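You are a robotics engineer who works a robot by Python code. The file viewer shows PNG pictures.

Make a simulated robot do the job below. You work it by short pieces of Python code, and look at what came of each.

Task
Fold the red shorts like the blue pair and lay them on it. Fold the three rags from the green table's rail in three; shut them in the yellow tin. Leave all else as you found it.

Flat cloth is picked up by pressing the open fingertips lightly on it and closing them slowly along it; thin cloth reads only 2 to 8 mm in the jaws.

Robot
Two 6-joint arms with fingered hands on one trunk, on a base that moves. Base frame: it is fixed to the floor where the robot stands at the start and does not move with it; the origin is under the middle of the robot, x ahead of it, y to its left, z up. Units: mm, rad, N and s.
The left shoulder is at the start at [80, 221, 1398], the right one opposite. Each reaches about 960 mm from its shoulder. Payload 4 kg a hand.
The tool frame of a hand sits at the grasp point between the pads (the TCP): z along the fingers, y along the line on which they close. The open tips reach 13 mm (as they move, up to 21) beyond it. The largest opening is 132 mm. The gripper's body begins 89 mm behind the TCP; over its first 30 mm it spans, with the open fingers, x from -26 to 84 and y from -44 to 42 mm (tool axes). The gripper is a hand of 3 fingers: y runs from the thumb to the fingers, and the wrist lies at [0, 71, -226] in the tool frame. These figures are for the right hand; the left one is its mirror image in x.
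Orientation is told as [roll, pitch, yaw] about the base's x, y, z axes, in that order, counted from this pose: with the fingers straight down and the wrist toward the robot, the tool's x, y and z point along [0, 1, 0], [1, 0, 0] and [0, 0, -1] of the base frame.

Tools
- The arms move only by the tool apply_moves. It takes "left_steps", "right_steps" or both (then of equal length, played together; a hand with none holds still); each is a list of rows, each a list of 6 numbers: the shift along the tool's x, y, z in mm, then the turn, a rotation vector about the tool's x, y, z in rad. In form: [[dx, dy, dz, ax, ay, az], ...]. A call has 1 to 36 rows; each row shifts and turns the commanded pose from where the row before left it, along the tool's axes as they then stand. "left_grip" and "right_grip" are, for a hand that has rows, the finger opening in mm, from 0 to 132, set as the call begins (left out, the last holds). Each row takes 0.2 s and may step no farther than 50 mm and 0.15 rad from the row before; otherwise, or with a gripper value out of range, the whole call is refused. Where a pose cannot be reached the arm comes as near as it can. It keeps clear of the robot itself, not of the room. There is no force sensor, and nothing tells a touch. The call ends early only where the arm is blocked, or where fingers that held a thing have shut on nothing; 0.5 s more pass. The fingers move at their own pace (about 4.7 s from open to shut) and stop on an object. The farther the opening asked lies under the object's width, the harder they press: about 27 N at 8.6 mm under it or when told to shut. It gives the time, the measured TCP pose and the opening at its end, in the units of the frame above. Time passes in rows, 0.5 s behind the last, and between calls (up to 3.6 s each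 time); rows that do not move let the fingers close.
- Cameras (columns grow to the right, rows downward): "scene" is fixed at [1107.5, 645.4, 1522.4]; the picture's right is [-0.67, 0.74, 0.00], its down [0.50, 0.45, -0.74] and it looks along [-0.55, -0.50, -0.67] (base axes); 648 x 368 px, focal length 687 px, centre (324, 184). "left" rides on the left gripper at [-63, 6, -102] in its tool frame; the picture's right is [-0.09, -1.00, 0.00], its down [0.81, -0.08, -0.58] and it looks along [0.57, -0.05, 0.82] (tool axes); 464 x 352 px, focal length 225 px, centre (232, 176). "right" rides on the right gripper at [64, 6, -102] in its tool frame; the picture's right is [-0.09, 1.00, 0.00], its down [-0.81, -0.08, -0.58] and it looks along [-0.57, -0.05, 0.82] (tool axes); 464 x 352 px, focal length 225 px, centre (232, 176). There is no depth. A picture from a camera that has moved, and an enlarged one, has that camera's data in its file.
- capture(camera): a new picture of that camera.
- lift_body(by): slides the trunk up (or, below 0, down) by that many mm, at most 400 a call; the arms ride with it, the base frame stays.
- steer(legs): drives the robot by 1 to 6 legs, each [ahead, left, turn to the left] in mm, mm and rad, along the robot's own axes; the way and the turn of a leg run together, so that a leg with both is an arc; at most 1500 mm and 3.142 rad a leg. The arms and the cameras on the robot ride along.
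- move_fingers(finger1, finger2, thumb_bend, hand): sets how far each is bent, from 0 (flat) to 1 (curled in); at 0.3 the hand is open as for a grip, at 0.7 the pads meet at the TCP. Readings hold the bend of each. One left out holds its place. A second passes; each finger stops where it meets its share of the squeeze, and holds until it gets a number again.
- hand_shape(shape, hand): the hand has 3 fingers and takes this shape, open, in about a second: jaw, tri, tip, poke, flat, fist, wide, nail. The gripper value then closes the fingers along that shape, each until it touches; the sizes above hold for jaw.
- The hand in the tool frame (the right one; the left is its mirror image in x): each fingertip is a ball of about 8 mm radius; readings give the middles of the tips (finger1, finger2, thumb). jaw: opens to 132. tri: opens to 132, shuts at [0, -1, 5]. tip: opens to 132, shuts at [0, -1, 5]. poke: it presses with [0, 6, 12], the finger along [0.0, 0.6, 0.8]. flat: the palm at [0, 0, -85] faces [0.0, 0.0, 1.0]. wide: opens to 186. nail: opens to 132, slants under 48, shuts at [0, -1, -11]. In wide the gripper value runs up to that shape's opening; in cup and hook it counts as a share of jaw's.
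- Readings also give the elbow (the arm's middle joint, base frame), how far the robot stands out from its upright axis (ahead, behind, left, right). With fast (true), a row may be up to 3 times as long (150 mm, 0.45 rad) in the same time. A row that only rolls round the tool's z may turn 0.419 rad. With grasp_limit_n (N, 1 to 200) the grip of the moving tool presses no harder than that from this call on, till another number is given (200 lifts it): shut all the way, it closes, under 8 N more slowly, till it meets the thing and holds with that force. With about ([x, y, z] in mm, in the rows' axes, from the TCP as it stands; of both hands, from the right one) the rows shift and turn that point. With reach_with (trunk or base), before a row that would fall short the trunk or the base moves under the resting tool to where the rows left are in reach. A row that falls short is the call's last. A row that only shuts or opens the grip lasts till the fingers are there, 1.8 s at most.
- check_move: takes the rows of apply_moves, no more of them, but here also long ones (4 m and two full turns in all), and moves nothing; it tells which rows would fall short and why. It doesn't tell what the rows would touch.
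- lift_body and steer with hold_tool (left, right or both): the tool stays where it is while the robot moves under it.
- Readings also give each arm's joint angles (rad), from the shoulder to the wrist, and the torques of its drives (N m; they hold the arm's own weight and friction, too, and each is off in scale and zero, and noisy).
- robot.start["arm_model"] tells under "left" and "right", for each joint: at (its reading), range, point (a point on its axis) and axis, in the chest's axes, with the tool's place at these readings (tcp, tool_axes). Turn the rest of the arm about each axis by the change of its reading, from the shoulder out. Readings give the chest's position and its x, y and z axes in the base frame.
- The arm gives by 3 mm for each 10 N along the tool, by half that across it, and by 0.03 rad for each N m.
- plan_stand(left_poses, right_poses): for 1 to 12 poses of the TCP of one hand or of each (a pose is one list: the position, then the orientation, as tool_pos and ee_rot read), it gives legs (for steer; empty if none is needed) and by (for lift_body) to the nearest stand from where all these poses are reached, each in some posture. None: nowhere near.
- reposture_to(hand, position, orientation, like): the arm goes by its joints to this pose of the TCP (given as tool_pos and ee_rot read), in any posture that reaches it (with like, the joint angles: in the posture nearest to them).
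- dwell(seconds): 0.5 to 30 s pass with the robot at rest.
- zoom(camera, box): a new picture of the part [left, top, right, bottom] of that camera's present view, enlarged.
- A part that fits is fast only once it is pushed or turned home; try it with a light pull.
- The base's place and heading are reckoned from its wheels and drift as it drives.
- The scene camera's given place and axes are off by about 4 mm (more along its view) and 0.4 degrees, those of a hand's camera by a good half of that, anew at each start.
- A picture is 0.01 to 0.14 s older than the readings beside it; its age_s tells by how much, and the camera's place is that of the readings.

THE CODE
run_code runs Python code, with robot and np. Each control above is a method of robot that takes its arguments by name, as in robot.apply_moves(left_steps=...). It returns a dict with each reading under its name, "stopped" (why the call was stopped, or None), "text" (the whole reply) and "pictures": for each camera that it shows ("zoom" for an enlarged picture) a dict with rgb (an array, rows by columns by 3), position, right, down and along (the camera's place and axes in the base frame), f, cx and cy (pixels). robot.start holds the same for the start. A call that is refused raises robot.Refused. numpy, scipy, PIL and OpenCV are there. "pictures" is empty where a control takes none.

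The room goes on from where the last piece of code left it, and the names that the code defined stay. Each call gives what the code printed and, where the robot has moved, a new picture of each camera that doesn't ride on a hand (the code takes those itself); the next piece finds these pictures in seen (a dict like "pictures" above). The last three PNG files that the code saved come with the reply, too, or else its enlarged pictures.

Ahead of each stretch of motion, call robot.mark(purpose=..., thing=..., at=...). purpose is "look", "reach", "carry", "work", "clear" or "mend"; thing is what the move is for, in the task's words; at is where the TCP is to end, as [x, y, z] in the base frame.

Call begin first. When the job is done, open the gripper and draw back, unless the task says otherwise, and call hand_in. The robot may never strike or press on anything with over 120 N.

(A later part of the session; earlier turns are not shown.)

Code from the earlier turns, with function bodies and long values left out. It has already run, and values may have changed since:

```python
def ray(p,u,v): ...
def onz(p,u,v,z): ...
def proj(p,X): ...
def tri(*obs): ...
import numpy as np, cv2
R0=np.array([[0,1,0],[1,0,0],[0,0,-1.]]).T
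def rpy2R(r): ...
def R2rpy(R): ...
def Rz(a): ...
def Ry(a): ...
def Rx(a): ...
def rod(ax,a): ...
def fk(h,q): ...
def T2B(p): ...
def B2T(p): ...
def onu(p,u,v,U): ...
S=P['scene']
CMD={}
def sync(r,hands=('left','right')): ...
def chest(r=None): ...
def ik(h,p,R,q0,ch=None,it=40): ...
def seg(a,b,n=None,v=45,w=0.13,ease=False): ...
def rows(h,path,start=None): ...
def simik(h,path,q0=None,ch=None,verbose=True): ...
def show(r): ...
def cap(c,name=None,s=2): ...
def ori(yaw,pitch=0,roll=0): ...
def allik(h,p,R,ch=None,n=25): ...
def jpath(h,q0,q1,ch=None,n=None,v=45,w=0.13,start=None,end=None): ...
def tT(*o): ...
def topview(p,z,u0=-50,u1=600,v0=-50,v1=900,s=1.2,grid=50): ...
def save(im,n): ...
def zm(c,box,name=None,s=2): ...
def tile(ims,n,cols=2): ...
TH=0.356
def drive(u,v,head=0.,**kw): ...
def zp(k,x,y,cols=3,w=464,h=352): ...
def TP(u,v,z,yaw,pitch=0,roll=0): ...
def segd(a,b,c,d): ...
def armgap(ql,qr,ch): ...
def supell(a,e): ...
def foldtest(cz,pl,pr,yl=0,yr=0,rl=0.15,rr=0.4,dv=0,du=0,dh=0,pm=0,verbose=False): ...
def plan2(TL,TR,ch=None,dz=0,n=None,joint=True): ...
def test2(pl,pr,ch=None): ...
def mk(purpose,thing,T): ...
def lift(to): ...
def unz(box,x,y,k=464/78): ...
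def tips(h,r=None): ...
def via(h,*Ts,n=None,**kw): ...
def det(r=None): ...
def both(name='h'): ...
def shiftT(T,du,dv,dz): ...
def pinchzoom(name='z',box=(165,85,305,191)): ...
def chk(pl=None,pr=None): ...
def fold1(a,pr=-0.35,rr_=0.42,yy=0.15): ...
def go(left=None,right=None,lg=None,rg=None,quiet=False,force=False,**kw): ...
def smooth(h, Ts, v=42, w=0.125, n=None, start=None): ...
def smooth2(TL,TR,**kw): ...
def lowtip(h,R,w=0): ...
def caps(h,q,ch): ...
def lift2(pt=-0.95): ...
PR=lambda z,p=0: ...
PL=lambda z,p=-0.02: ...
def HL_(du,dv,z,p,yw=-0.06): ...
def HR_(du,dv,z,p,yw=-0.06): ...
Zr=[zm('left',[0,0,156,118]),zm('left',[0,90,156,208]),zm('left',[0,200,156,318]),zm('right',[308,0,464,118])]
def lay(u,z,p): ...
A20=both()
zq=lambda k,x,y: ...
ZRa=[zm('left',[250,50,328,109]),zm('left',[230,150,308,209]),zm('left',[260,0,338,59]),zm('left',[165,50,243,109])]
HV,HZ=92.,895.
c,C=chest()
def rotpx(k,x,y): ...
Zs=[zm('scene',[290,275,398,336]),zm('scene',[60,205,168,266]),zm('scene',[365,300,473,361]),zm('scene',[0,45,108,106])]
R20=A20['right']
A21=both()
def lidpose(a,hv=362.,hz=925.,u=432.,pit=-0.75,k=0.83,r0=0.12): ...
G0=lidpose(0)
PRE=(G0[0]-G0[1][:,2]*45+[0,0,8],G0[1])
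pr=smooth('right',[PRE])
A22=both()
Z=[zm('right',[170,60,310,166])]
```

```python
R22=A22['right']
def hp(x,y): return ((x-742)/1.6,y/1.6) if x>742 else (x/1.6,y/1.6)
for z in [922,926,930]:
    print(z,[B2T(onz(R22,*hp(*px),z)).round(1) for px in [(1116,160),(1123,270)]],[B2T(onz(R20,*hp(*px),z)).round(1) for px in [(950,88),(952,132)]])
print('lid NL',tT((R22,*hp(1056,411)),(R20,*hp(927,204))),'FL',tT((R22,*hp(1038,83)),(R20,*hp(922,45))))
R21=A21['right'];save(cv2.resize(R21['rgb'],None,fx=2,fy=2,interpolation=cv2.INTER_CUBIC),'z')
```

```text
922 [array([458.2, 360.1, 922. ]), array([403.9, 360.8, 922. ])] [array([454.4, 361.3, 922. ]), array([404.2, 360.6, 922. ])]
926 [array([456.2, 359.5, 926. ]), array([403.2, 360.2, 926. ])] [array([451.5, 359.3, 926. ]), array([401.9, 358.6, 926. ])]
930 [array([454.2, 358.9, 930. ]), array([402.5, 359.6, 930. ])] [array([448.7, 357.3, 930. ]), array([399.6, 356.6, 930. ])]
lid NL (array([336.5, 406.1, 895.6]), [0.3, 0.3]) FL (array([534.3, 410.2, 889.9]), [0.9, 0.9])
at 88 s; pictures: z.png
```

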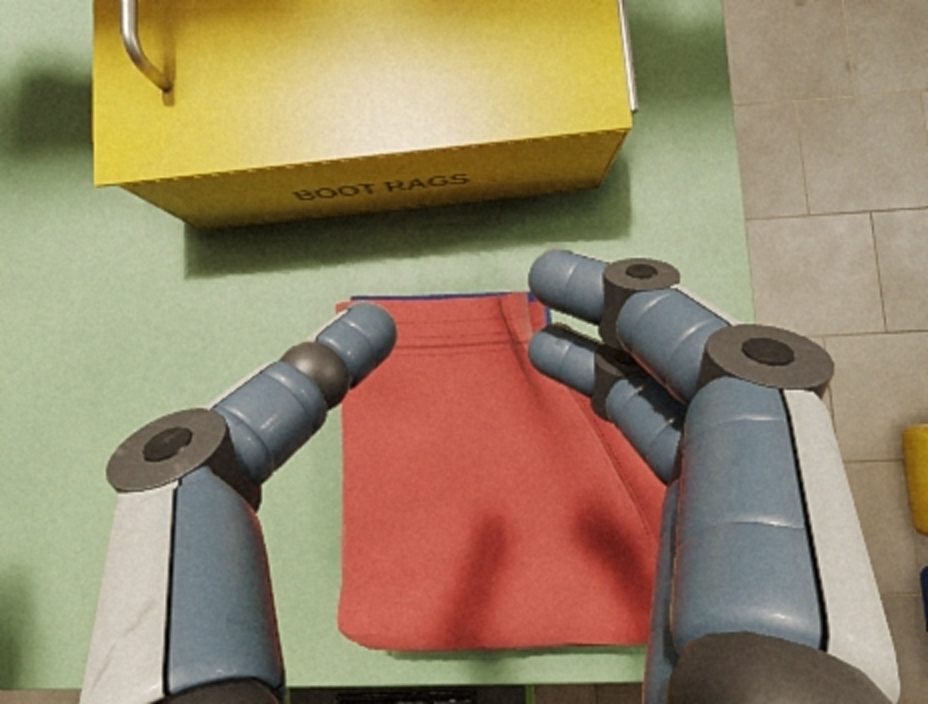

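```python
HV,HZ=87.,894.
def lidpose(a,hv=360.,hz=923.,u=433.,pit=-0.75,k=0.83,r0=0.12):
    dv,dz=hv-HV,hz-HZ
    v=HV+dv*np.cos(a)-dz*np.sin(a);z=HZ+dv*np.sin(a)+dz*np.cos(a)
    R=Rz(TH)@ori(-np.pi/2,pit,r0+k*a)
    return (T2B([u,v,z])-R@np.array([0,0,5.]),R)
G0=lidpose(0)
mk('reach','yellow tin',G0)
r=go(None,via('right',G0,n=[4]),rg=34,quiet=True)
r=go(None,[G0]*6,rg=0,grasp_limit_n=200);det()
mk('work','yellow tin',lidpose(1.85))
r=go(None,[lidpose(a) for a in [0.015,0.04,0.08,0.14,0.21,0.29]]);det();A23=both()
```

```text
t 92.1 stopped None chest [-10.5, 227.7, 1400.2]
left T [ 229.   522.3 1078.3] err [-0.3  1.1 -1.4] rot err [-0.001  0.002 -0.002] w 36.3 q [-0.31 -0.28  0.    2.4  -0.22 -1.4   0.27]
right T [430.7 359.7 925.9] err [ 1.1  0.2 -0.7] rot err [ 0.004 -0.    -0.005] w 0.8 q [-0.23  0.35  0.    1.39  0.78 -0.95  1.36]
left tips [[237.6, 510.2, 1104.4], [237.5, 534.8, 1103.2], [230.2, 523.0, 1050.8]] [0.59, 0.59, 0.59] tq [0.56, 2.68, 0.47, 5.26, -0.08, 0.83, 0.07]
right tips [[442.4, 352.0, 929.8], [423.8, 359.2, 915.2], [432.9, 367.8, 924.9]] [0.7, 0.73, 0.69] tq [-0.72, 17.7, -1.43, 6.51, 0.15, 0.54, -0.36]
t 93.9 stopped None chest [-10.9, 227.5, 1400.2]
left T [ 228.7  522.4 1078.4] err [-0.6  1.2 -1.3] rot err [-0.001  0.002  0.   ] w 36.3 q [-0.31 -0.28  0.    2.4  -0.22 -1.4   0.27]
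right T [ 430.5  339.4 1002.2] err [ 0.9  0.4 -1.1] rot err [ 0.002 -0.007 -0.006] w 0.8 q [-0.12  0.35  0.    1.54  0.99 -1.05  1.42]
left tips [[237.3, 510.3, 1104.5], [237.2, 534.9, 1103.3], [229.9, 523.1, 1050.9]] [0.59, 0.59, 0.59] tq [0.19, 3.0, 0.5, 4.69, -0.12, 0.78, 0.12]
right tips [[442.2, 331.0, 1004.3], [423.7, 341.4, 991.6], [432.7, 347.5, 1003.1]] [0.7, 0.73, 0.69] tq [0.02, 17.99, -1.18, 6.21, 0.23, 0.68, -0.4]
at 94 s; pictures: scene, h.png
```

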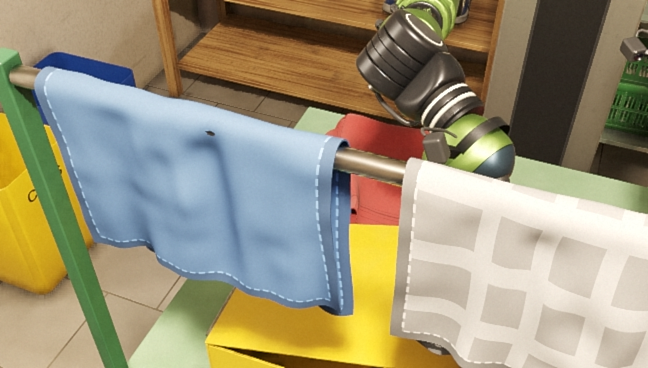

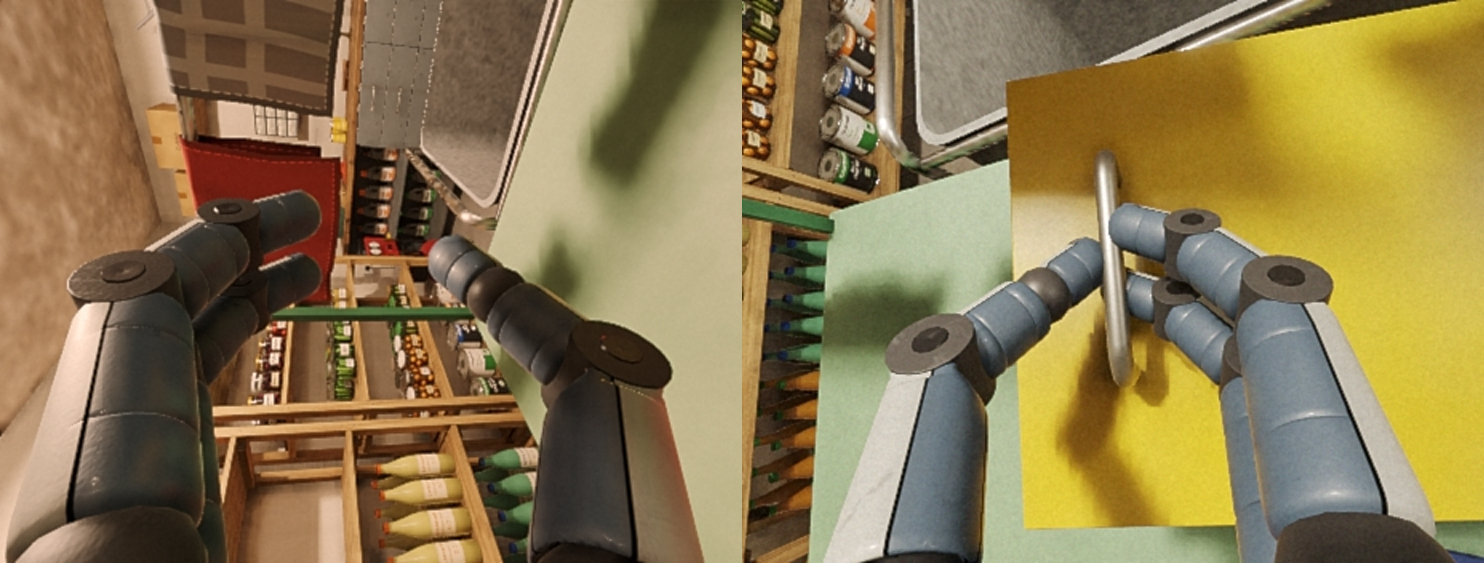

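```python
pr=[lidpose(a) for a in np.r_[np.linspace(0.40,1.55,11),1.62,1.68]]
test2(None,pr)
r=go(None,pr);det();A24=both();zm('scene',[150,250,366,368],'s',1.5)
```

```text
left n 13 maxerr 0.0 minmarg [1.57 0.88 0.17 2.66 0.61 2.74] maxstep 0.00 end [-0.3  -0.27  0.    2.39 -0.21 -1.4   0.26]
right n 13 maxerr 0.0 minmarg [1.33 1.51 0.95 0.64 0.63 1.46] maxstep 0.11 end [ 0.53  0.59  0.    1.07  2.22 -1.37  1.48]
gap [192. 216. 243. 264. 283. 300. 308. 316. 322. 322. 322. 322. 322.]
t 97.0 stopped None chest [-10.0, 225.7, 1400.3]
left T [ 228.8  520.7 1078.6] err [-0.5 -0.6 -1.1] rot err [-0.     0.002 -0.003] w 36.3 q [-0.31 -0.28  0.    2.4  -0.22 -1.4   0.27]
right T [ 430.7   21.2 1162.8] err [ 1.1 -3.6  0.4] rot err [ 0.002  0.001 -0.006] w 0.8 q [ 0.54  0.58  0.    1.09  2.22 -1.37  1.49]
left tips [[237.4, 508.5, 1104.6], [237.4, 533.1, 1103.5], [230.0, 521.4, 1051.1]] [0.59, 0.59, 0.59] tq [0.85, 2.83, 0.78, 5.43, -0.14, 0.78, 0.08]
right tips [[442.5, 15.9, 1156.0], [423.2, 30.8, 1161.4], [432.9, 23.6, 1170.6]] [0.7, 0.73, 0.69] tq [-2.4, 17.42, -1.46, 3.74, 0.12, -1.1, 0.13]
at 97 s; pictures: scene, h.png, s.png
```

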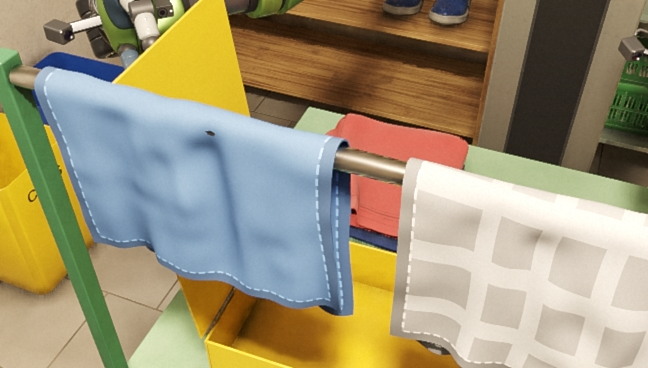

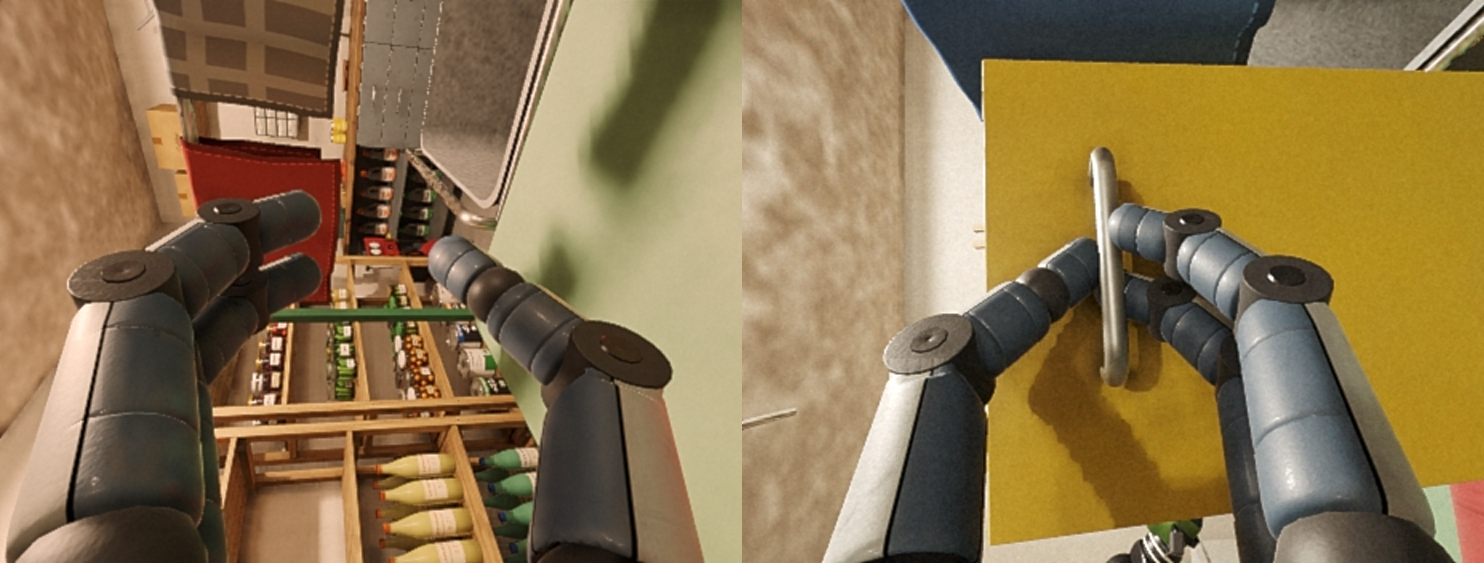

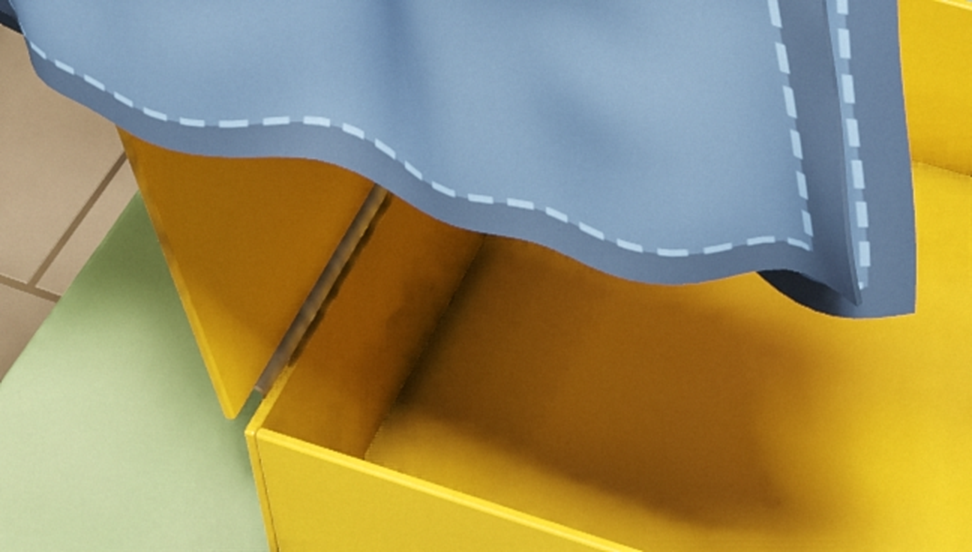

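```python
def gray(p): return cv2.cvtColor(p['rgb'],cv2.COLOR_RGB2GRAY).astype(np.float32)
def tinshift(ref,box,roi):
    g=gray(zm('scene',box));x0,y0,x1,y1=roi
    m=cv2.matchTemplate(g,ref[y0:y1,x0:x1],cv2.TM_CCOEFF_NORMED);_,s,_,l=cv2.minMaxLoc(m);return l[0]-x0,l[1]-y0,round(s,2)
boxA=[180,307,288,368];refA=gray(zm('scene',boxA));roiA=(175,215,330,330)
boxB=[320,225,428,286];refB=gray(zm('scene',boxB));roiB=(200,50,420,200)
a=1.68
for step in range(5):
    r=go(None,[lidpose(a+0.035),lidpose(a+0.07)],quiet=True);a+=0.07
    e=(np.array(r['right_tool_pos'])-CMD['right'][0])@Rz(TH)
    sA=tinshift(refA,boxA,roiA);sB=tinshift(refB,boxB,roiB)
    print(round(a,2),e.round(1),sA,sB,r['right_joint torques'])
    if abs(sA[1])>3 or abs(sB[1])>4 or e[1]>-0.5: break
zm('scene',[150,250,366,368],'s',1.5)
```

```text
1.75 [1.1 0.  1.6] (-3, -2, 0.99) (0, 0, 1.0) [0.02, 17.87, -1.4, 3.03, -0.17, -0.02, -0.34]
at 98 s; pictures: scene, s.png
```

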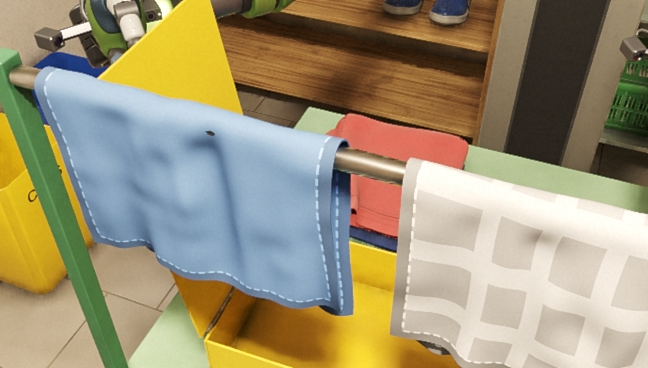

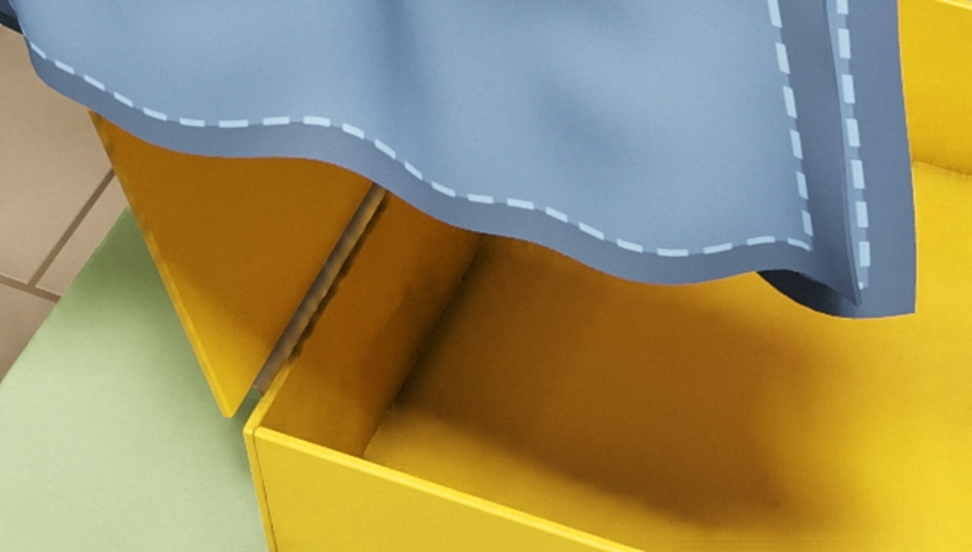

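```python
from scipy.optimize import minimize
import time
def clothsim(path,Lb=16.,L=348.,N=48,mu=0.4,muc=0.5,t=2.5,keep=()):
    # path: rows (x,z,angle of the cloth leaving the jaws, from straight down toward +x)
    ds=L/N;B=Lb**3;kc=30.
    th=np.zeros(N);out=[]
    def geom(th,g):
        return g[0]+np.r_[0,np.cumsum(np.sin(th))*ds],g[1]-np.r_[0,np.cumsum(np.cos(th))*ds]
    wt=np.full(N+1,ds);wt[[0,-1]]/=2
    xp,zp_=geom(th,path[0]);Nf=np.zeros(N+1);fr=None
    I,J=np.meshgrid(np.arange(N+1),np.arange(N),indexing='ij');far=(np.abs(I-J-0.5)>3)
    for k,g in enumerate(path):
        x,z=geom(th,g)
        D=np.hypot(xp[:,None]-(xp[:-1]+xp[1:])[None]/2,zp_[:,None]-(zp_[:-1]+zp_[1:])[None]/2)
        ci,cj=np.nonzero(far&(D<ds+8))
        ex=(xp[cj+1]-xp[cj])/ds;ez=(zp_[cj+1]-zp_[cj])/ds
        s=((xp[ci]-xp[cj])*ex+(zp_[ci]-zp_[cj])*ez)/ds;ok=(s>=0)&(s<1);ci,cj,s,ex,ez=ci[ok],cj[ok],s[ok],ex[ok],ez[ok]
        nx,nz=-ez,ex;rx0=xp[ci]-xp[cj]*(1-s)-xp[cj+1]*s;rz0=zp_[ci]-zp_[cj]*(1-s)-zp_[cj+1]*s
        sg=np.sign(rx0*nx+rz0*nz);nx=nx*sg;nz=nz*sg
        Nc=kc*np.maximum(0,t-(rx0*nx+rz0*nz));Nf=kc*np.maximum(0,t/2-zp_)
        def f(th):
            x,z=geom(th,g);d=np.diff(np.r_[g[2],th]);wb=np.r_[2.,np.ones(N-1)]*B/ds
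            E=0.5*(wb*d*d).sum()+wt@z;gt=wb*d;gt=gt-np.r_[gt[1:],0]
            gx=np.zeros(N+1);gz=wt.copy()
            p=np.maximum(0,t/2-z);E+=0.5*kc*p@p;gz-=kc*p
            q=np.sqrt((x-xp)**2+0.01);E+=mu*Nf@q;gx+=mu*Nf*(x-xp)/q
            rx=x[ci]-x[cj]*(1-s)-x[cj+1]*s;rz=z[ci]-z[cj]*(1-s)-z[cj+1]*s
            p=np.maximum(0,t-(rx*nx+rz*nz));E+=0.5*kc*p@p
            sl=(rx-rx0)*ex+(rz-rz0)*ez;q=np.sqrt(sl**2+0.01);E+=muc*Nc@q
            fx=-kc*p*nx+muc*Nc*sl/q*ex;fz=-kc*p*nz+muc*Nc*sl/q*ez
            for G,F in((gx,fx),(gz,fz)):
                G+=np.bincount(ci,F,N+1)-np.bincount(cj,F*(1-s),N+1)-np.bincount(cj+1,F*s,N+1)
            Gx=np.cumsum(gx[::-1])[::-1][1:];Gz=np.cumsum(gz[::-1])[::-1][1:]
            return E,gt+ds*(Gx*np.cos(th)+Gz*np.sin(th))
        th=minimize(f,th,jac=True,method='L-BFGS-B',options=dict(maxiter=250,maxcor=25,ftol=1e-11)).x
        xp,zp_=geom(th,g);out.append((xp,zp_))
    return out
def poly(W,step=3.):
    W=np.array(W,float);out=[W[0]];idx=[]
    for a,b in zip(W[:-1],W[1:]):
        n=max(1,int(np.hypot(*(b-a)[:2])/step));out+=[a+(b-a)*k/n for k in range(1,n+1)];idx.append(len(out)-1)
    return np.array(out),idx
def draw(res,idx,x0=-80,x1=200,s=1.6):
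    im=np.full((int(370*s),int((x1-x0)*s),3),255,np.uint8)
    for x in range(-60,200,60): cv2.line(im,(int((x-x0)*s),0),(int((x-x0)*s),im.shape[0]),(220,220,220))
    for k,i in enumerate(idx):
        x,z=res[i];pts=np.stack([(x-x0)*s,im.shape[0]-5-z*s],1).astype(np.int32)
        cv2.polylines(im,[pts],False,[(200,0,0),(0,150,0),(0,0,220),(0,0,0),(200,120,0),(150,0,150)][k%6],1,cv2.LINE_AA)
    return im
def report(x,z):
    sgn=np.sign(np.diff(x));ext=[i+1 for i in range(len(sgn)-1) if sgn[i]!=sgn[i+1]]
    return 'grip %.0f'%x[0],'folds',[(round(x[i]),round(12+348*i/(len(x)-1))) for i in ext],'end %.0f'%x[-1],'h %.0f'%z.max()
ims=[];t0=time.time()
for Lb in [12,18]:
    W=[(120,352,1.1),(0,232,1.0),(120,118,0.9),(8,22,0.5)]
    pa,idx=poly(W);res=clothsim(pa,Lb);ims.append(draw(res,idx));print(Lb,report(*res[-1]),time.time()-t0)
tile(ims,'sim',len(ims))
```

```text
12 ('grip 8', 'folds', [(109, 121), (0, 237)], 'end 118', 'h 22') 3.3627262115478516
18 ('grip 8', 'folds', [(108, 121), (4, 237)], 'end 121', 'h 22') 6.0262367725372314
at 98 s; pictures: sim.png
```

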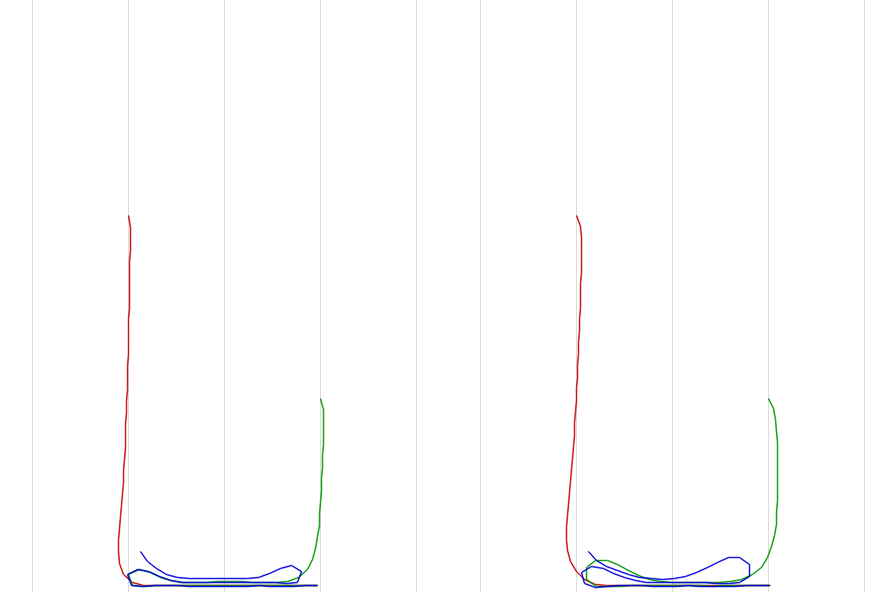

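```python
def toolcam(h):
    s=1 if h=='right' else -1
    return dict(position=np.array([64. if s>0 else -63.,6,-102]),right=np.array([-0.093,s*0.996,0]),down=np.array([-s*0.813,-0.076,-0.577]),along=np.array([-s*0.575,-0.054,0.817]),f=224.6,cx=232,cy=176)
def onx(p,u,v,X):
    o,d=ray(p,u,v);return o+d*(X-o[0])/d[0]
tc=toolcam('right')
print('closed: f distal',onx(tc,*hp(1193,218),22),'f mid',onx(tc,*hp(1287,276),24),'thumb',onx(tc,*hp(928,340),12),'outer thumb',onx(tc,*hp(884,355),10),onx(tc,*hp(858,562),10),'outer finger',onx(tc,*hp(1333,283),22),onx(tc,*hp(1420,540),22))
print('w44: f mid',onx(tc,*hp(1366,284),24),'thumb',onx(tc,*hp(862,357),12),'outer thumb',onx(tc,*hp(816,375),10),onx(tc,*hp(805,562),10))
print('tin rim by scene',[B2T(onz(seen['scene'],*px,893)).round() for px in [(205,345),(350,242),(397,253)]])
```

```text
closed: f distal [ 22.     22.792 -16.551] f mid [ 24.     34.248 -47.597] thumb [ 12.    -39.725 -44.948] outer thumb [ 10.    -49.824 -46.621] [ 10.    -32.758 -84.677] outer finger [ 22.     42.699 -48.115] [ 22.     31.142 -88.369]
w44: f mid [ 24.     46.019 -51.639] thumb [ 12.    -52.54  -48.826] outer thumb [ 10.    -62.317 -51.224] [ 10.    -40.251 -84.466]
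tin rim by scene [array([536.,  98., 893.]), array([334., 191., 893.]), array([330., 251., 893.])]
at 98 s; pictures: none, as the robot has not moved
```

```python
def RP(h,u,v,z,pitch,spl=0.08,yaw=0.):
    return (T2B([u,v,z]),Rz(TH+yaw)@Ry(pitch)@Rx(spl if h=='right' else -spl)@R0)
PG=-(np.pi/2+0.55)
c,C=chest()
def chz(z): return (np.array([c[0],c[1],z]),C)
for cz in [1260,1300]:
    print('grasp, chest',cz)
    Qs={}
    for h,v in (('left',519),('right',336)):
        pa=seg(RP(h,400,v,1060,-1.85),RP(h,530,v,1040,PG),5)+seg(RP(h,530,v,1040,PG),RP(h,570,v,1085,PG),3)+seg(RP(h,570,v,1085,PG),RP(h,300,v,1170,-1.5),8)
        Q,E=simik(h,pa,[0,0.2,0,1.5,0,-0.8,0],chz(cz));Qs[h]=Q
        print(Q[:,[4,5,6]].round(2).T, 'elbow',B2T(caps(h,Q[4],chz(cz))[1][0]).round())
    print(np.round([armgap(a,b,chz(cz)) for a,b in zip(Qs['left'],Qs['right'])]))
for cz in [1380,1410]:
    print('lay, chest',cz);Qs={}
    for h,v in (('left',343),('right',160)):
        W=[RP(h,300,v+176,1275,-1.5),RP(h,470,v,1270,-1.45),RP(h,506,v,1175,-1.3),RP(h,394,v,1055,-1.0),RP(h,512,v,942,-0.9),RP(h,402,v,862,-0.38)]
        pa=sum([seg(a,b,3) for a,b in zip(W[:-1],W[1:])],[])
        Q,E=simik(h,pa,[0,0.2,0,1.8,0,-1.5,0],chz(cz));Qs[h]=Q;print(E.round())
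    print(np.round([armgap(a,b,chz(cz)) for a,b in zip(Qs['left'],Qs['right'])]))
```

```text
grasp, chest 1260
left n 16 maxerr 26.7 minmarg [1.68 1.34 0.09 2.74 0.   2.92] maxstep 0.22 end [-0.19  0.42  0.    2.47 -0.09 -2.01  0.04]
[[-0.09 -0.09 -0.1  -0.11 -0.13 -0.11 -0.1  -0.1  -0.08 -0.07 -0.07 -0.06 -0.07 -0.07 -0.08 -0.09]
 [-0.93 -0.8  -0.68 -0.54 -0.41 -0.42 -0.44 -0.45 -0.67 -0.87 -1.07 -1.27 -1.47 -1.67 -1.88 -2.01]
 [ 0.05  0.05  0.06  0.06  0.08  0.07  0.06  0.05  0.03  0.03  0.03  0.03  0.03  0.04  0.04  0.04]] elbow [-37. 575. 934.]
right n 16 maxerr 10.9 minmarg [1.37 1.41 0.21 2.27 0.   2.46] maxstep 0.23 end [-0.5   0.47  0.    2.35 -0.32 -2.01  0.15]
[[-0.36 -0.38 -0.42 -0.48 -0.59 -0.56 -0.53 -0.51 -0.38 -0.32 -0.29 -0.28 -0.28 -0.28 -0.3  -0.32]
 [-0.95 -0.82 -0.7  -0.57 -0.44 -0.45 -0.45 -0.46 -0.67 -0.87 -1.07 -1.26 -1.45 -1.65 -1.84 -2.01]
 [ 0.3   0.32  0.36  0.42  0.54  0.5   0.47  0.45  0.32  0.26  0.22  0.2   0.19  0.18  0.16  0.15]] elbow [-26. 216. 947.]
[28. 28. 28. 28. 28. 28. 28. 28. 28. 28. 28. 28. 28. 28. 28. 27.]
grasp, chest 1300
left n 16 maxerr 0.1 minmarg [1.68 1.3  0.11 2.69 0.05 2.87] maxstep 0.24 end [-0.19  0.3   0.    2.46 -0.08 -1.96  0.05]
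[[-0.1  -0.1  -0.11 -0.13 -0.17 -0.15 -0.14 -0.12 -0.09 -0.08 -0.07 -0.07 -0.07 -0.07 -0.07 -0.08]
 [-0.82 -0.69 -0.57 -0.44 -0.3  -0.32 -0.33 -0.35 -0.57 -0.77 -0.97 -1.16 -1.35 -1.55 -1.75 -1.96]
 [ 0.07  0.07  0.08  0.09  0.13  0.11  0.09  0.08  0.05  0.04  0.04  0.04  0.04  0.04  0.05  0.05]] elbow [-40. 576. 972.]
right n 16 maxerr 0.2 minmarg [1.37 1.37 0.22 2.1  0.08 2.28] maxstep 0.25 end [-0.5   0.36  0.    2.34 -0.31 -1.93  0.19]
[[-0.39 -0.42 -0.48 -0.57 -0.76 -0.71 -0.67 -0.64 -0.43 -0.35 -0.31 -0.29 -0.28 -0.28 -0.29 -0.31]
 [-0.85 -0.72 -0.6  -0.47 -0.35 -0.36 -0.36 -0.37 -0.58 -0.78 -0.97 -1.16 -1.35 -1.54 -1.73 -1.93]
 [ 0.35  0.38  0.44  0.53  0.72  0.67  0.63  0.6   0.39  0.3   0.26  0.23  0.22  0.21  0.2   0.19]] elbow [-27. 216. 985.]
[28. 28. 28. 28. 28. 28. 28. 28. 28. 28. 28. 28. 28. 28. 28. 28.]
lay, chest 1380
left n 15 maxerr 0.2 minmarg [1.4  1.27 0.32 2.61 0.06 2.63] maxstep 0.38 end [-0.37  0.89  0.    0.55  0.18 -1.73  0.33]
[0. 0. 0. 0. 0. 0. 0. 0. 0. 0. 0. 0. 0. 0. 0.]
right n 15 maxerr 0.2 minmarg [1.58 1.48 0.32 2.71 0.05 2.91] maxstep 0.31 end [ 0.02  0.68  0.    0.95  0.06 -1.96 -0.05]
[0. 0. 0. 0. 0. 0. 0. 0. 0. 0. 0. 0. 0. 0. 0.]
[28. 28. 28. 28. 28. 28. 28. 28. 28. 28. 28. 28. 28. 28. 28.]
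lay, chest 1410
left n 15 maxerr 2.3 minmarg [1.4  1.17 0.23 2.62 0.14 2.63] maxstep 0.44 end [-0.37  0.99  0.    0.26  0.17 -1.54  0.3 ]
[0. 0. 0. 0. 0. 0. 0. 0. 0. 0. 0. 0. 0. 0. 2.]
right n 15 maxerr 0.2 minmarg [1.58 1.47 0.33 2.72 0.13 2.9 ] maxstep 0.33 end [ 0.02  0.69  0.    0.84  0.06 -1.86 -0.05]
[0. 0. 0. 0. 0. 0. 0. 0. 0. 0. 0. 0. 0. 0. 0.]
[28. 28. 28. 28. 28. 28. 28. 28. 28. 28. 28. 28. 28. 28. 29.]
at 98 s; pictures: none, as the robot has not moved
```

```python
G=lidpose(1.742);B1=(G[0]-G[1][:,2]*50,G[1]);B2=shiftT(B1,-130,10,0)
pr=[G]*6+smooth('right',[B1,B2],start=G)
q0=simik('right',pr)[0][-1]
TRp=RP('right',400,336,1160,-1.85);TLp=RP('left',400,519,1160,-1.85)
q1=ik('right',*TRp,[0,0.2,0,1.5,0,-0.8,0],it=100)[0]
p2=jpath('right',q0,q1,start=B2,end=TRp)
print(np.array([B2T(p) for p,R in p2]).round().T)
pr=pr+p2;pl=[CMD['left']]*(len(pr)-10)+seg(CMD['left'],TLp,10)
Ql,Qr=test2(pl,pr);print(len(pr),chk(pl,pr))
print('max u of hand while right of v=150',[round(max(B2T(x)[0]+rr for a_,b_,rr in caps('right',q,chest())[2:] for x in (a_,b_) if B2T(x)[1]-rr<110 and B2T(x)[1]+rr>30) ) if any(B2T(x)[1]-rr<110 and B2T(x)[1]+rr>30 for a_,b_,rr in caps('right',q,chest())[2:] for x in (a_,b_)) else None for q in Qr])
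```

```text
right n 11 maxerr 0.0 minmarg [1.08 1.42 0.95 0.59 0.55 1.23] maxstep 0.14 end [ 0.78  0.27  0.    1.53  2.26 -1.46  1.77]
[[ 289.  309.  327.  340.  353.  363.  373.  381.  389.  395.  402.  407.  412.  417.  421.  424.  427.  429.  430.  430.  429.  428.  424.  420.  415.  408.
   400.]
 [   3.   23.   42.   56.   70.   82.   92.  102.  111.  119.  127.  134.  142.  150.  159.  169.  179.  191.  203.  217.  230.  246.  263.  281.  297.  316.
   336.]
 [1137. 1115. 1094. 1076. 1060. 1046. 1033. 1023. 1015. 1010. 1007. 1006. 1007. 1011. 1016. 1023. 1031. 1041. 1052. 1064. 1076. 1089. 1103. 1118. 1131. 1145.
  1160.]]
left n 38 maxerr 0.1 minmarg [1.57 0.88 0.17 2.66 0.61 2.74] maxstep 0.05 end [-0.15  0.1   0.    1.98 -0.09 -0.93  0.07]
right n 38 maxerr 0.0 minmarg [1.08 1.33 0.68 0.59 0.55 1.23] maxstep 0.14 end [-0.4   0.18  0.    1.89 -0.37 -0.97  0.33]
gap [322. 322. 322. 322. 322. 322. 322. 322. 322. 322. 322. 322. 322. 322. 322. 322. 322. 321. 317. 314. 310. 306. 293. 280. 268. 256. 244. 232. 213. 194. 175.
 157. 138. 121.  95.  71.  47.  28.]
38 every row is in reach
max u of hand while right of v=150 [None, None, None, None, None, None, None, None, None, None, None, None, 330, 348, 361, 373, 384, 393, 402, 409, 415, 422, 427, 367, 339, 273, 272, 271, None, None, None, None, None, None, None, None, None, None]
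at 98 s; pictures: scene
```

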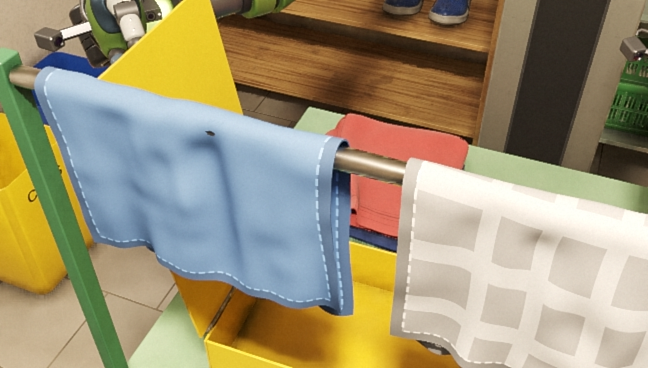

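```python
def lidclear(h,Q,ch=None):
    ch=ch or chest();out=[];a=1.745
    dl=np.array([0,np.cos(a),np.sin(a)]);nl=np.array([0,-np.sin(a),np.cos(a)])
    for q in Q:
        m=1e9
        for A_,B_,rr in caps(h,q,ch)[1:]:
            X=np.array([B2T(A_+(B_-A_)*s) for s in np.linspace(0,1,7)])-[0,HV,HZ]
            du=np.maximum(0,np.maximum(336-X[:,0],X[:,0]-532));s=X@dl;ds=np.maximum(0,np.maximum(-s,s-322))
            m=min(m,np.sqrt(du**2+ds**2+(X@nl)**2).min()-rr)
        out.append(round(m))
    return out
p1=[G]*6+smooth('right',[B1,B2],start=G)
n=22
po=jpath('right',q0,q1,start=B2,end=TRp,n=n)
I3=np.eye(3);pp=smooth('right',[(T2B([262,90,1110]),I3),(T2B([300,235,1090]),I3),(TRp[0],I3)],n=n,start=(B2[0],I3))
p2=[(a[0],b[1]) for a,b in zip(pp,po)]
print(np.abs(np.array(rows('right',p2,B2))).max(0), max(np.linalg.norm(x[3:]) for x in rows('right',p2,B2)))
pr=p1+p2;pl=[CMD['left']]*(len(pr)-10)+seg(CMD['left'],TLp,10)
Ql,Qr=test2(pl,pr);print(len(pr),chk(pl,pr));print(lidclear('right',Qr))
```

```text
[17.176 18.695 13.969  0.135  0.074  0.141] 0.16788832169859635
left n 33 maxerr 0.1 minmarg [1.57 0.88 0.17 2.66 0.61 2.74] maxstep 0.05 end [-0.15  0.1   0.    1.98 -0.09 -0.93  0.07]
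right n 33 maxerr 0.0 minmarg [1.08 1.12 0.28 0.59 0.53 1.23] maxstep 0.15 end [-0.4   0.18  0.    1.89 -0.37 -0.97  0.33]
gap [322. 322. 322. 322. 322. 322. 322. 322. 322. 322. 322. 322. 322. 322. 322. 322. 322. 318. 293. 266. 240. 212. 185. 157. 134. 116. 104.  94.  77.  60.  46.
  35.  28.]
33 every row is in reach
[11, 11, 11, 11, 11, 11, 35, 45, 43, 52, 73, 64, 57, 53, 52, 55, 59, 66, 75, 86, 99, 114, 129, 144, 159, 172, 185, 197, 210, 223, 227, 229, 233]
at 98 s; pictures: scene
```

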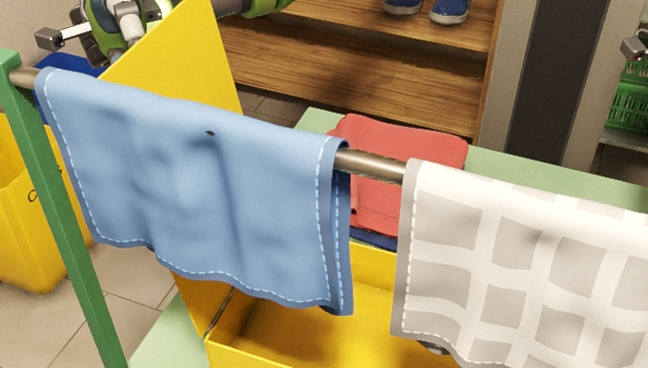

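```python
n=26
po=jpath('right',q0,q1,start=B2,end=TRp,n=n)
pp=smooth('right',[(T2B([262,90,1110]),I3),(T2B([300,235,1090]),I3),(TRp[0],I3)],n=n,start=(B2[0],I3))
p2=[(a[0],b[1]) for a,b in zip(pp,po)];print(max(np.linalg.norm(x[3:]) for x in rows('right',p2,B2)))
mk('clear','yellow tin',B2)
r=go(None,p1,rg=44,quiet=True)
mk('reach','checked rag',TRp)
r=go([CMD['left']]*12+seg(CMD['left'],TLp,14),p2,lg=44,rg=44)
A25=both('h1')
lift(1300);A26=both('h2')
```

```text
0.14641579669983804
t 106.7 stopped None chest [-10.7, 226.9, 1400.2]
left T [ 399.2  520.1 1159. ] err [-0.8  1.1 -1. ] rot err [-0.002  0.001 -0.   ] w 43.7 q [-0.15  0.09  0.    2.   -0.1  -0.94  0.07]
right T [ 399.8  334.5 1159.4] err [-0.2 -1.5 -0.6] rot err [-0.004 -0.003 -0.004] w 44.5 q [-0.4   0.16  0.    1.9  -0.38 -0.97  0.33]
at 109 s; pictures: scene, h1.png, h2.png
```

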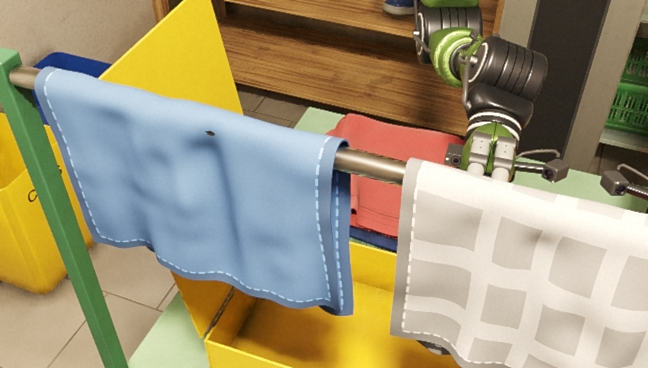

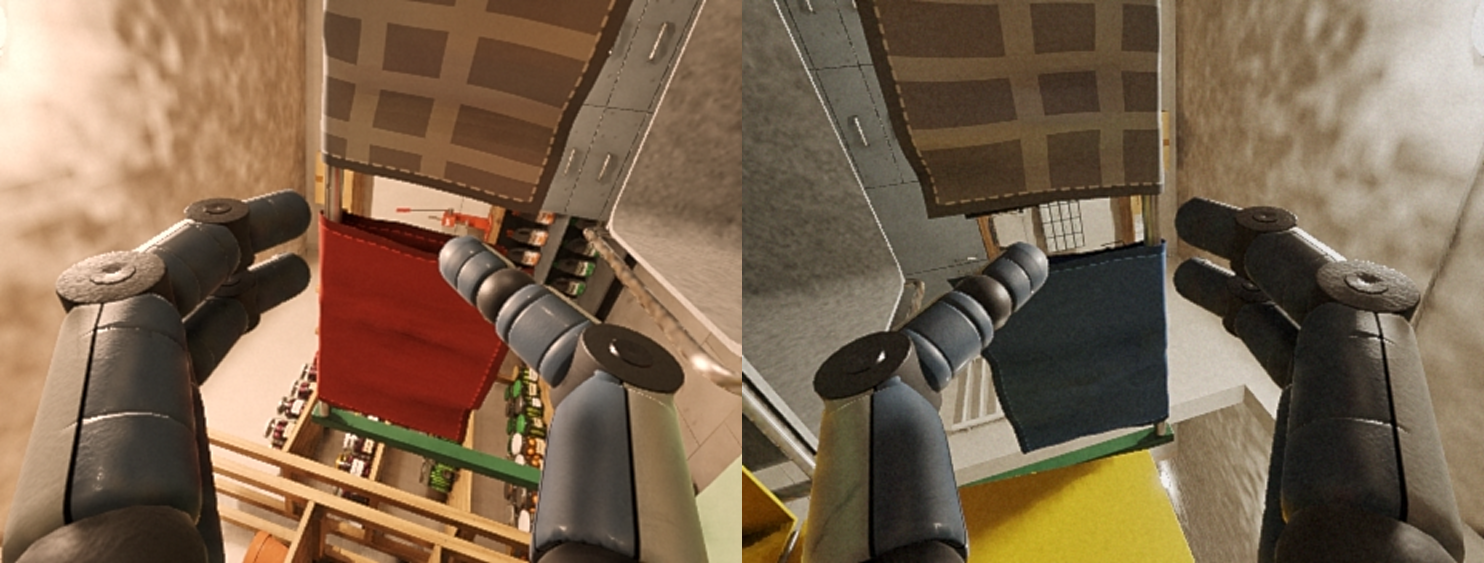

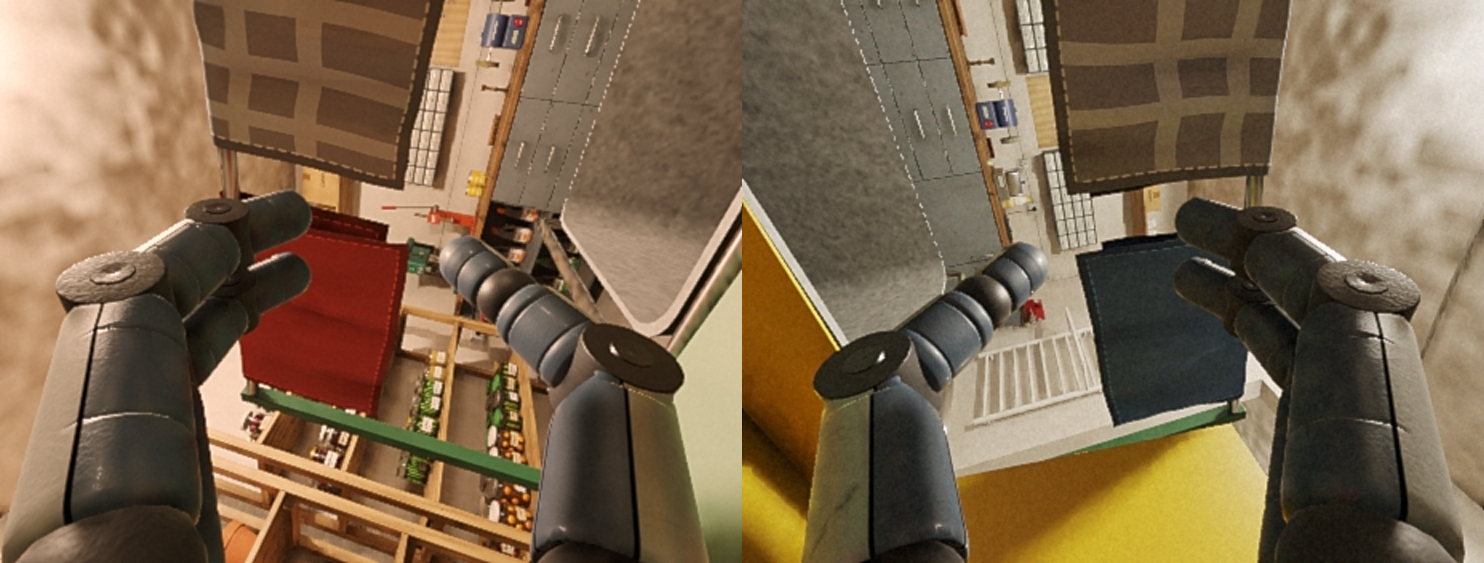

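```python
def hq(A,x,y): return (A['right'] if x>742 else A['left'],*hp(x,y))
print('white L',tT(hq(A25,537,221),hq(A26,403,190)))
print('white R',tT(hq(A25,928,217),hq(A26,1068,194)))
print('blue R',tT(hq(A25,1023,453),hq(A26,1115,426)),'red L',tT(hq(A25,462,445),hq(A26,374,417)))
print('rail',tT(hq(A25,1150,198),hq(A26,1257,178)))
pl=via('left',RP('left',525,519,1043,PG),n=[5]);pr=via('right',RP('right',525,336,1037,PG),n=[5])
mk('reach','checked rag',pl[-1])
r=go(pl,pr);det();A27=both()
Z=[zm('left',[150,0,350,152]),zm('right',[114,0,314,152])];tile([cv2.resize(z['rgb'],None,fx=1.6,fy=1.6,interpolation=cv2.INTER_CUBIC) for z in Z],'z')
```

```text
white L (array([ 565.6,  544.8, 1076.7]), [2.8, 2.8])
white R (array([ 564.6,  311.6, 1067.6]), [0.1, 0.1])
blue R (array([ 552.6,   53.1, 1078.2]), [0.2, 0.2]) red L (array([ 568.5,  805.3, 1073.5]), [1.1, 1.1])
rail (array([ 570.6,  295.7, 1235.2]), [0.4, 0.4])
t 111.0 stopped None chest [-9.6, 227.4, 1299.6]
left T [ 524.9  518.8 1042.4] err [-0.1 -0.2 -0.6] rot err [ 0.001 -0.002  0.003] w 43.7 q [-0.12  0.38  0.    1.36 -0.19 -0.32  0.15]
right T [ 524.9  336.7 1037.2] err [-0.1  0.7  0.2] rot err [ 0.003 -0.001  0.004] w 44.5 q [-0.31  0.45  0.    1.24 -0.74 -0.35  0.7 ]
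left tips [[513.2, 506.5, 1070.7], [514.2, 530.8, 1071.0], [545.0, 518.4, 1017.9]] [0.57, 0.57, 0.57] tq [0.41, 15.79, 0.7, 5.58, 0.11, 1.02, 0.07]
right tips [[513.0, 348.0, 1064.7], [515.3, 325.4, 1064.6], [544.7, 336.8, 1012.4]] [0.57, 0.57, 0.56] tq [-2.32, 19.12, -1.46, 6.43, -0.05, 0.57, -0.21]
at 111 s; pictures: scene, h.png, z.png
```

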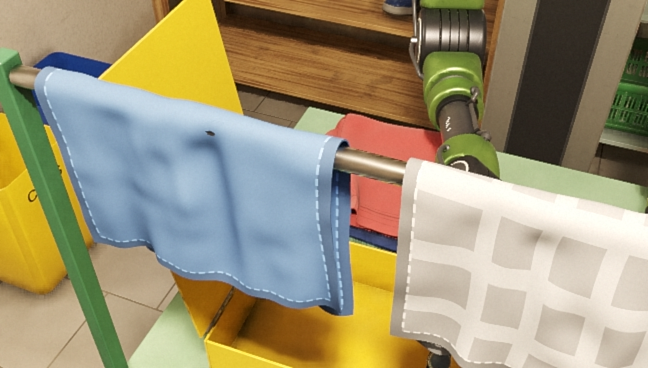

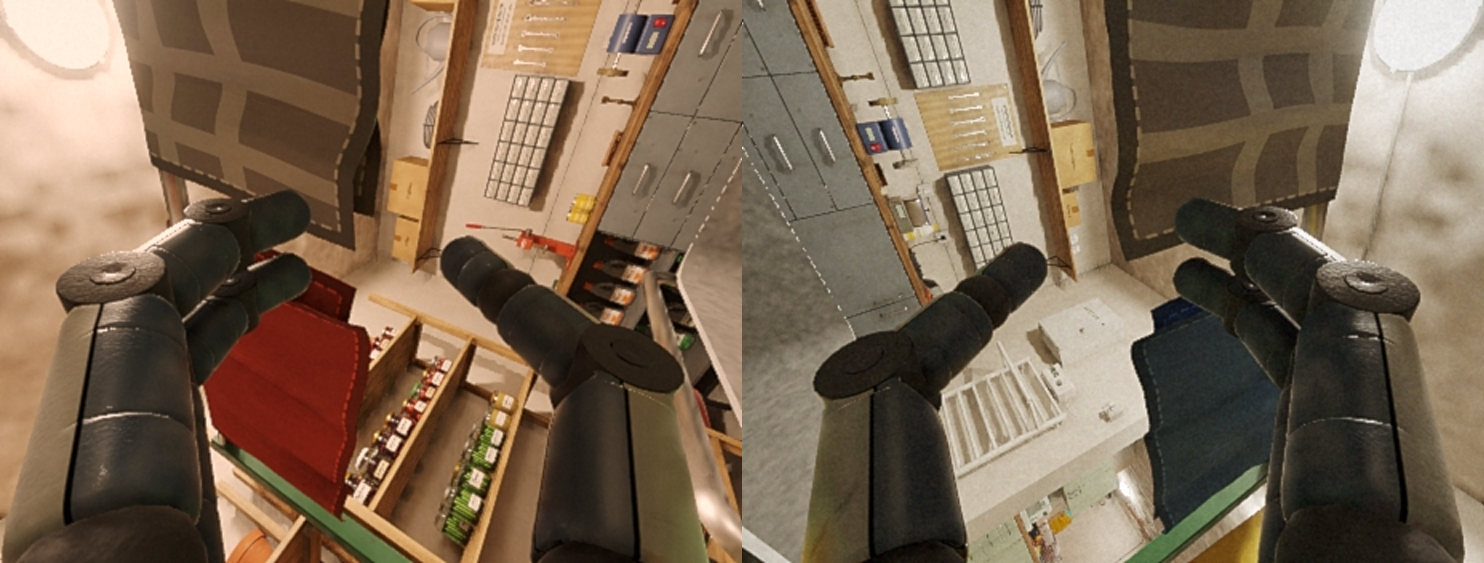

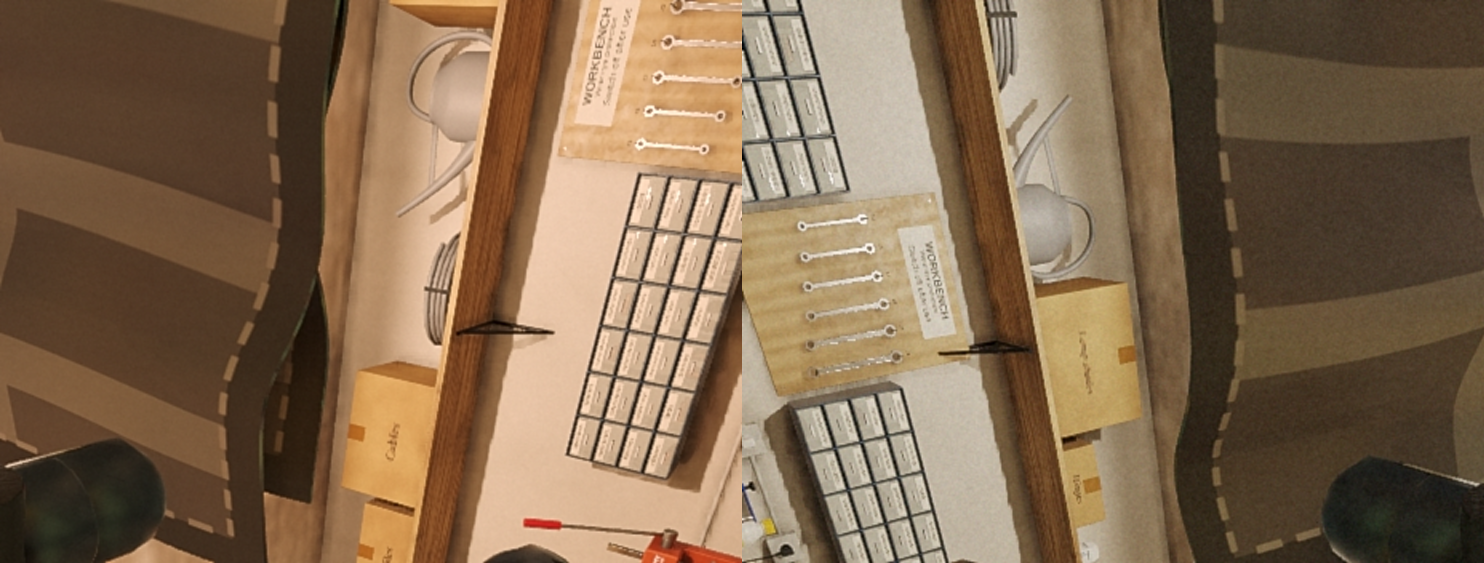

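```python
def edgecurve(p,approx,w=6):
    g=cv2.GaussianBlur(gray(p),(0,0),0.7);ap=np.array(approx,float);o=np.argsort(ap[:,1]);ap=ap[o];out=[]
    for y in range(int(ap[0,1])+1,int(ap[-1,1])-1,3):
        x0=int(np.interp(y,ap[:,1],ap[:,0]));s=np.abs(np.diff(np.log(g[y,x0-w:x0+w+1]+15)));k=int(s.argmax())
        lo,hi=max(0,k-1),min(len(s),k+2);kk=(s[lo:hi]*np.arange(lo,hi)).sum()/s[lo:hi].sum()
        out.append((x0-w+kk+1,y+.5))
    return np.array(out)
def curve3d(pA,ptsA,pB,curveB):
    out=[]
    for x,y in ptsA:
        o,d=ray(pA,x,y);t=np.linspace(60,330,1400);X=o+t[:,None]*d;q=proj(pB,X)
        e=q[:,0]-np.interp(q[:,1],curveB[:,1],curveB[:,0]);U=B2T(X)[:,0];e[(U<520)|(U>620)]=1e3
        out.append(B2T(X[np.abs(e).argmin()]))
    return np.array(out)
cL=edgecurve(A26['left'],[hp(*p) for p in [(403,190),(410,150),(420,100),(432,50),(444,0)]])
cR=edgecurve(A26['right'],[hp(*p) for p in [(1068,194),(1060,150),(1056,100),(1049,50),(1041,0)]])
print(curve3d(Z[0],[hp(*p) for p in [(347,0),(328,100),(322,200),(320,270),(295,340),(265,400),(264,480),(267,563)]],A26['left'],cL).round(1))
print(curve3d(Z[1],[hp(*p) for p in [(1160,0),(1165,60),(1178,150),(1187,250),(1190,340),(1178,440),(1175,490),(1192,563)]],A26['right'],cR).round(1))
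print('corners',tT(hq(A27,355,250),hq(A26,403,190),hq(A25,537,221)),tT(hq(A27,1125,261),hq(A26,1068,194),hq(A25,928,217)))
for z in [1085,1092,1100]: print('far L',z,[B2T(onz(Z[0],*hp(*p),z)).round() for p in [(320,275),(328,330),(326,380),(310,502)]])
Sx=cap('scene')
print('far edge by scene at z1088',[B2T(onz(Sx,*p,1088)).round() for p in [(391,335),(416,340),(440,344),(452,356),(470,368)]], 'thumb',proj(Sx,T2B(tips('right')[2])))
zm('scene',[380,307,488,368],'s')
```

```text
[[ 572.3  442.4 1070.5]
 [ 570.9  455.5 1071.5]
 [ 574.9  470.  1073.3]
 [ 579.8  481.7 1075.1]
 [ 574.6  493.9 1076.2]
 [ 565.1  503.6 1076. ]
 [ 566.1  519.5 1075.6]
 [ 572.4  540.2 1077.3]]
[[ 570.5  413.9 1069.5]
 [ 569.4  406.1 1068.9]
 [ 566.5  393.7 1068.1]
 [ 565.4  379.  1067.6]
 [ 566.7  364.2 1067.4]
 [ 574.9  344.2 1067.6]
 [ 580.   332.2 1068.6]
 [ 574.9  317.  1068.1]]
corners (array([ 571.2,  545.5, 1076.6]), [1.9, 2.1, 3.9]) (array([ 567.5,  310.6, 1067.2]), [0.6, 0.8, 0.4])
far L 1085 [array([ 597.,  485., 1085.]), array([ 603.,  496., 1085.]), array([ 605.,  507., 1085.]), array([ 603.,  537., 1085.])]
far L 1092 [array([ 610.,  486., 1092.]), array([ 616.,  499., 1092.]), array([ 617.,  511., 1092.]), array([ 616.,  542., 1092.])]
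far L 1100 [array([ 624.,  488., 1100.]), array([ 630.,  501., 1100.]), array([ 632.,  514., 1100.]), array([ 630.,  548., 1100.])]
far edge by scene at z1088 [array([ 587.,  312., 1088.]), array([ 584.,  331., 1088.]), array([ 581.,  349., 1088.]), array([ 588.,  360., 1088.]), array([ 593.,  374., 1088.])] thumb [427.607 358.013]
at 111 s; pictures: s.png
```

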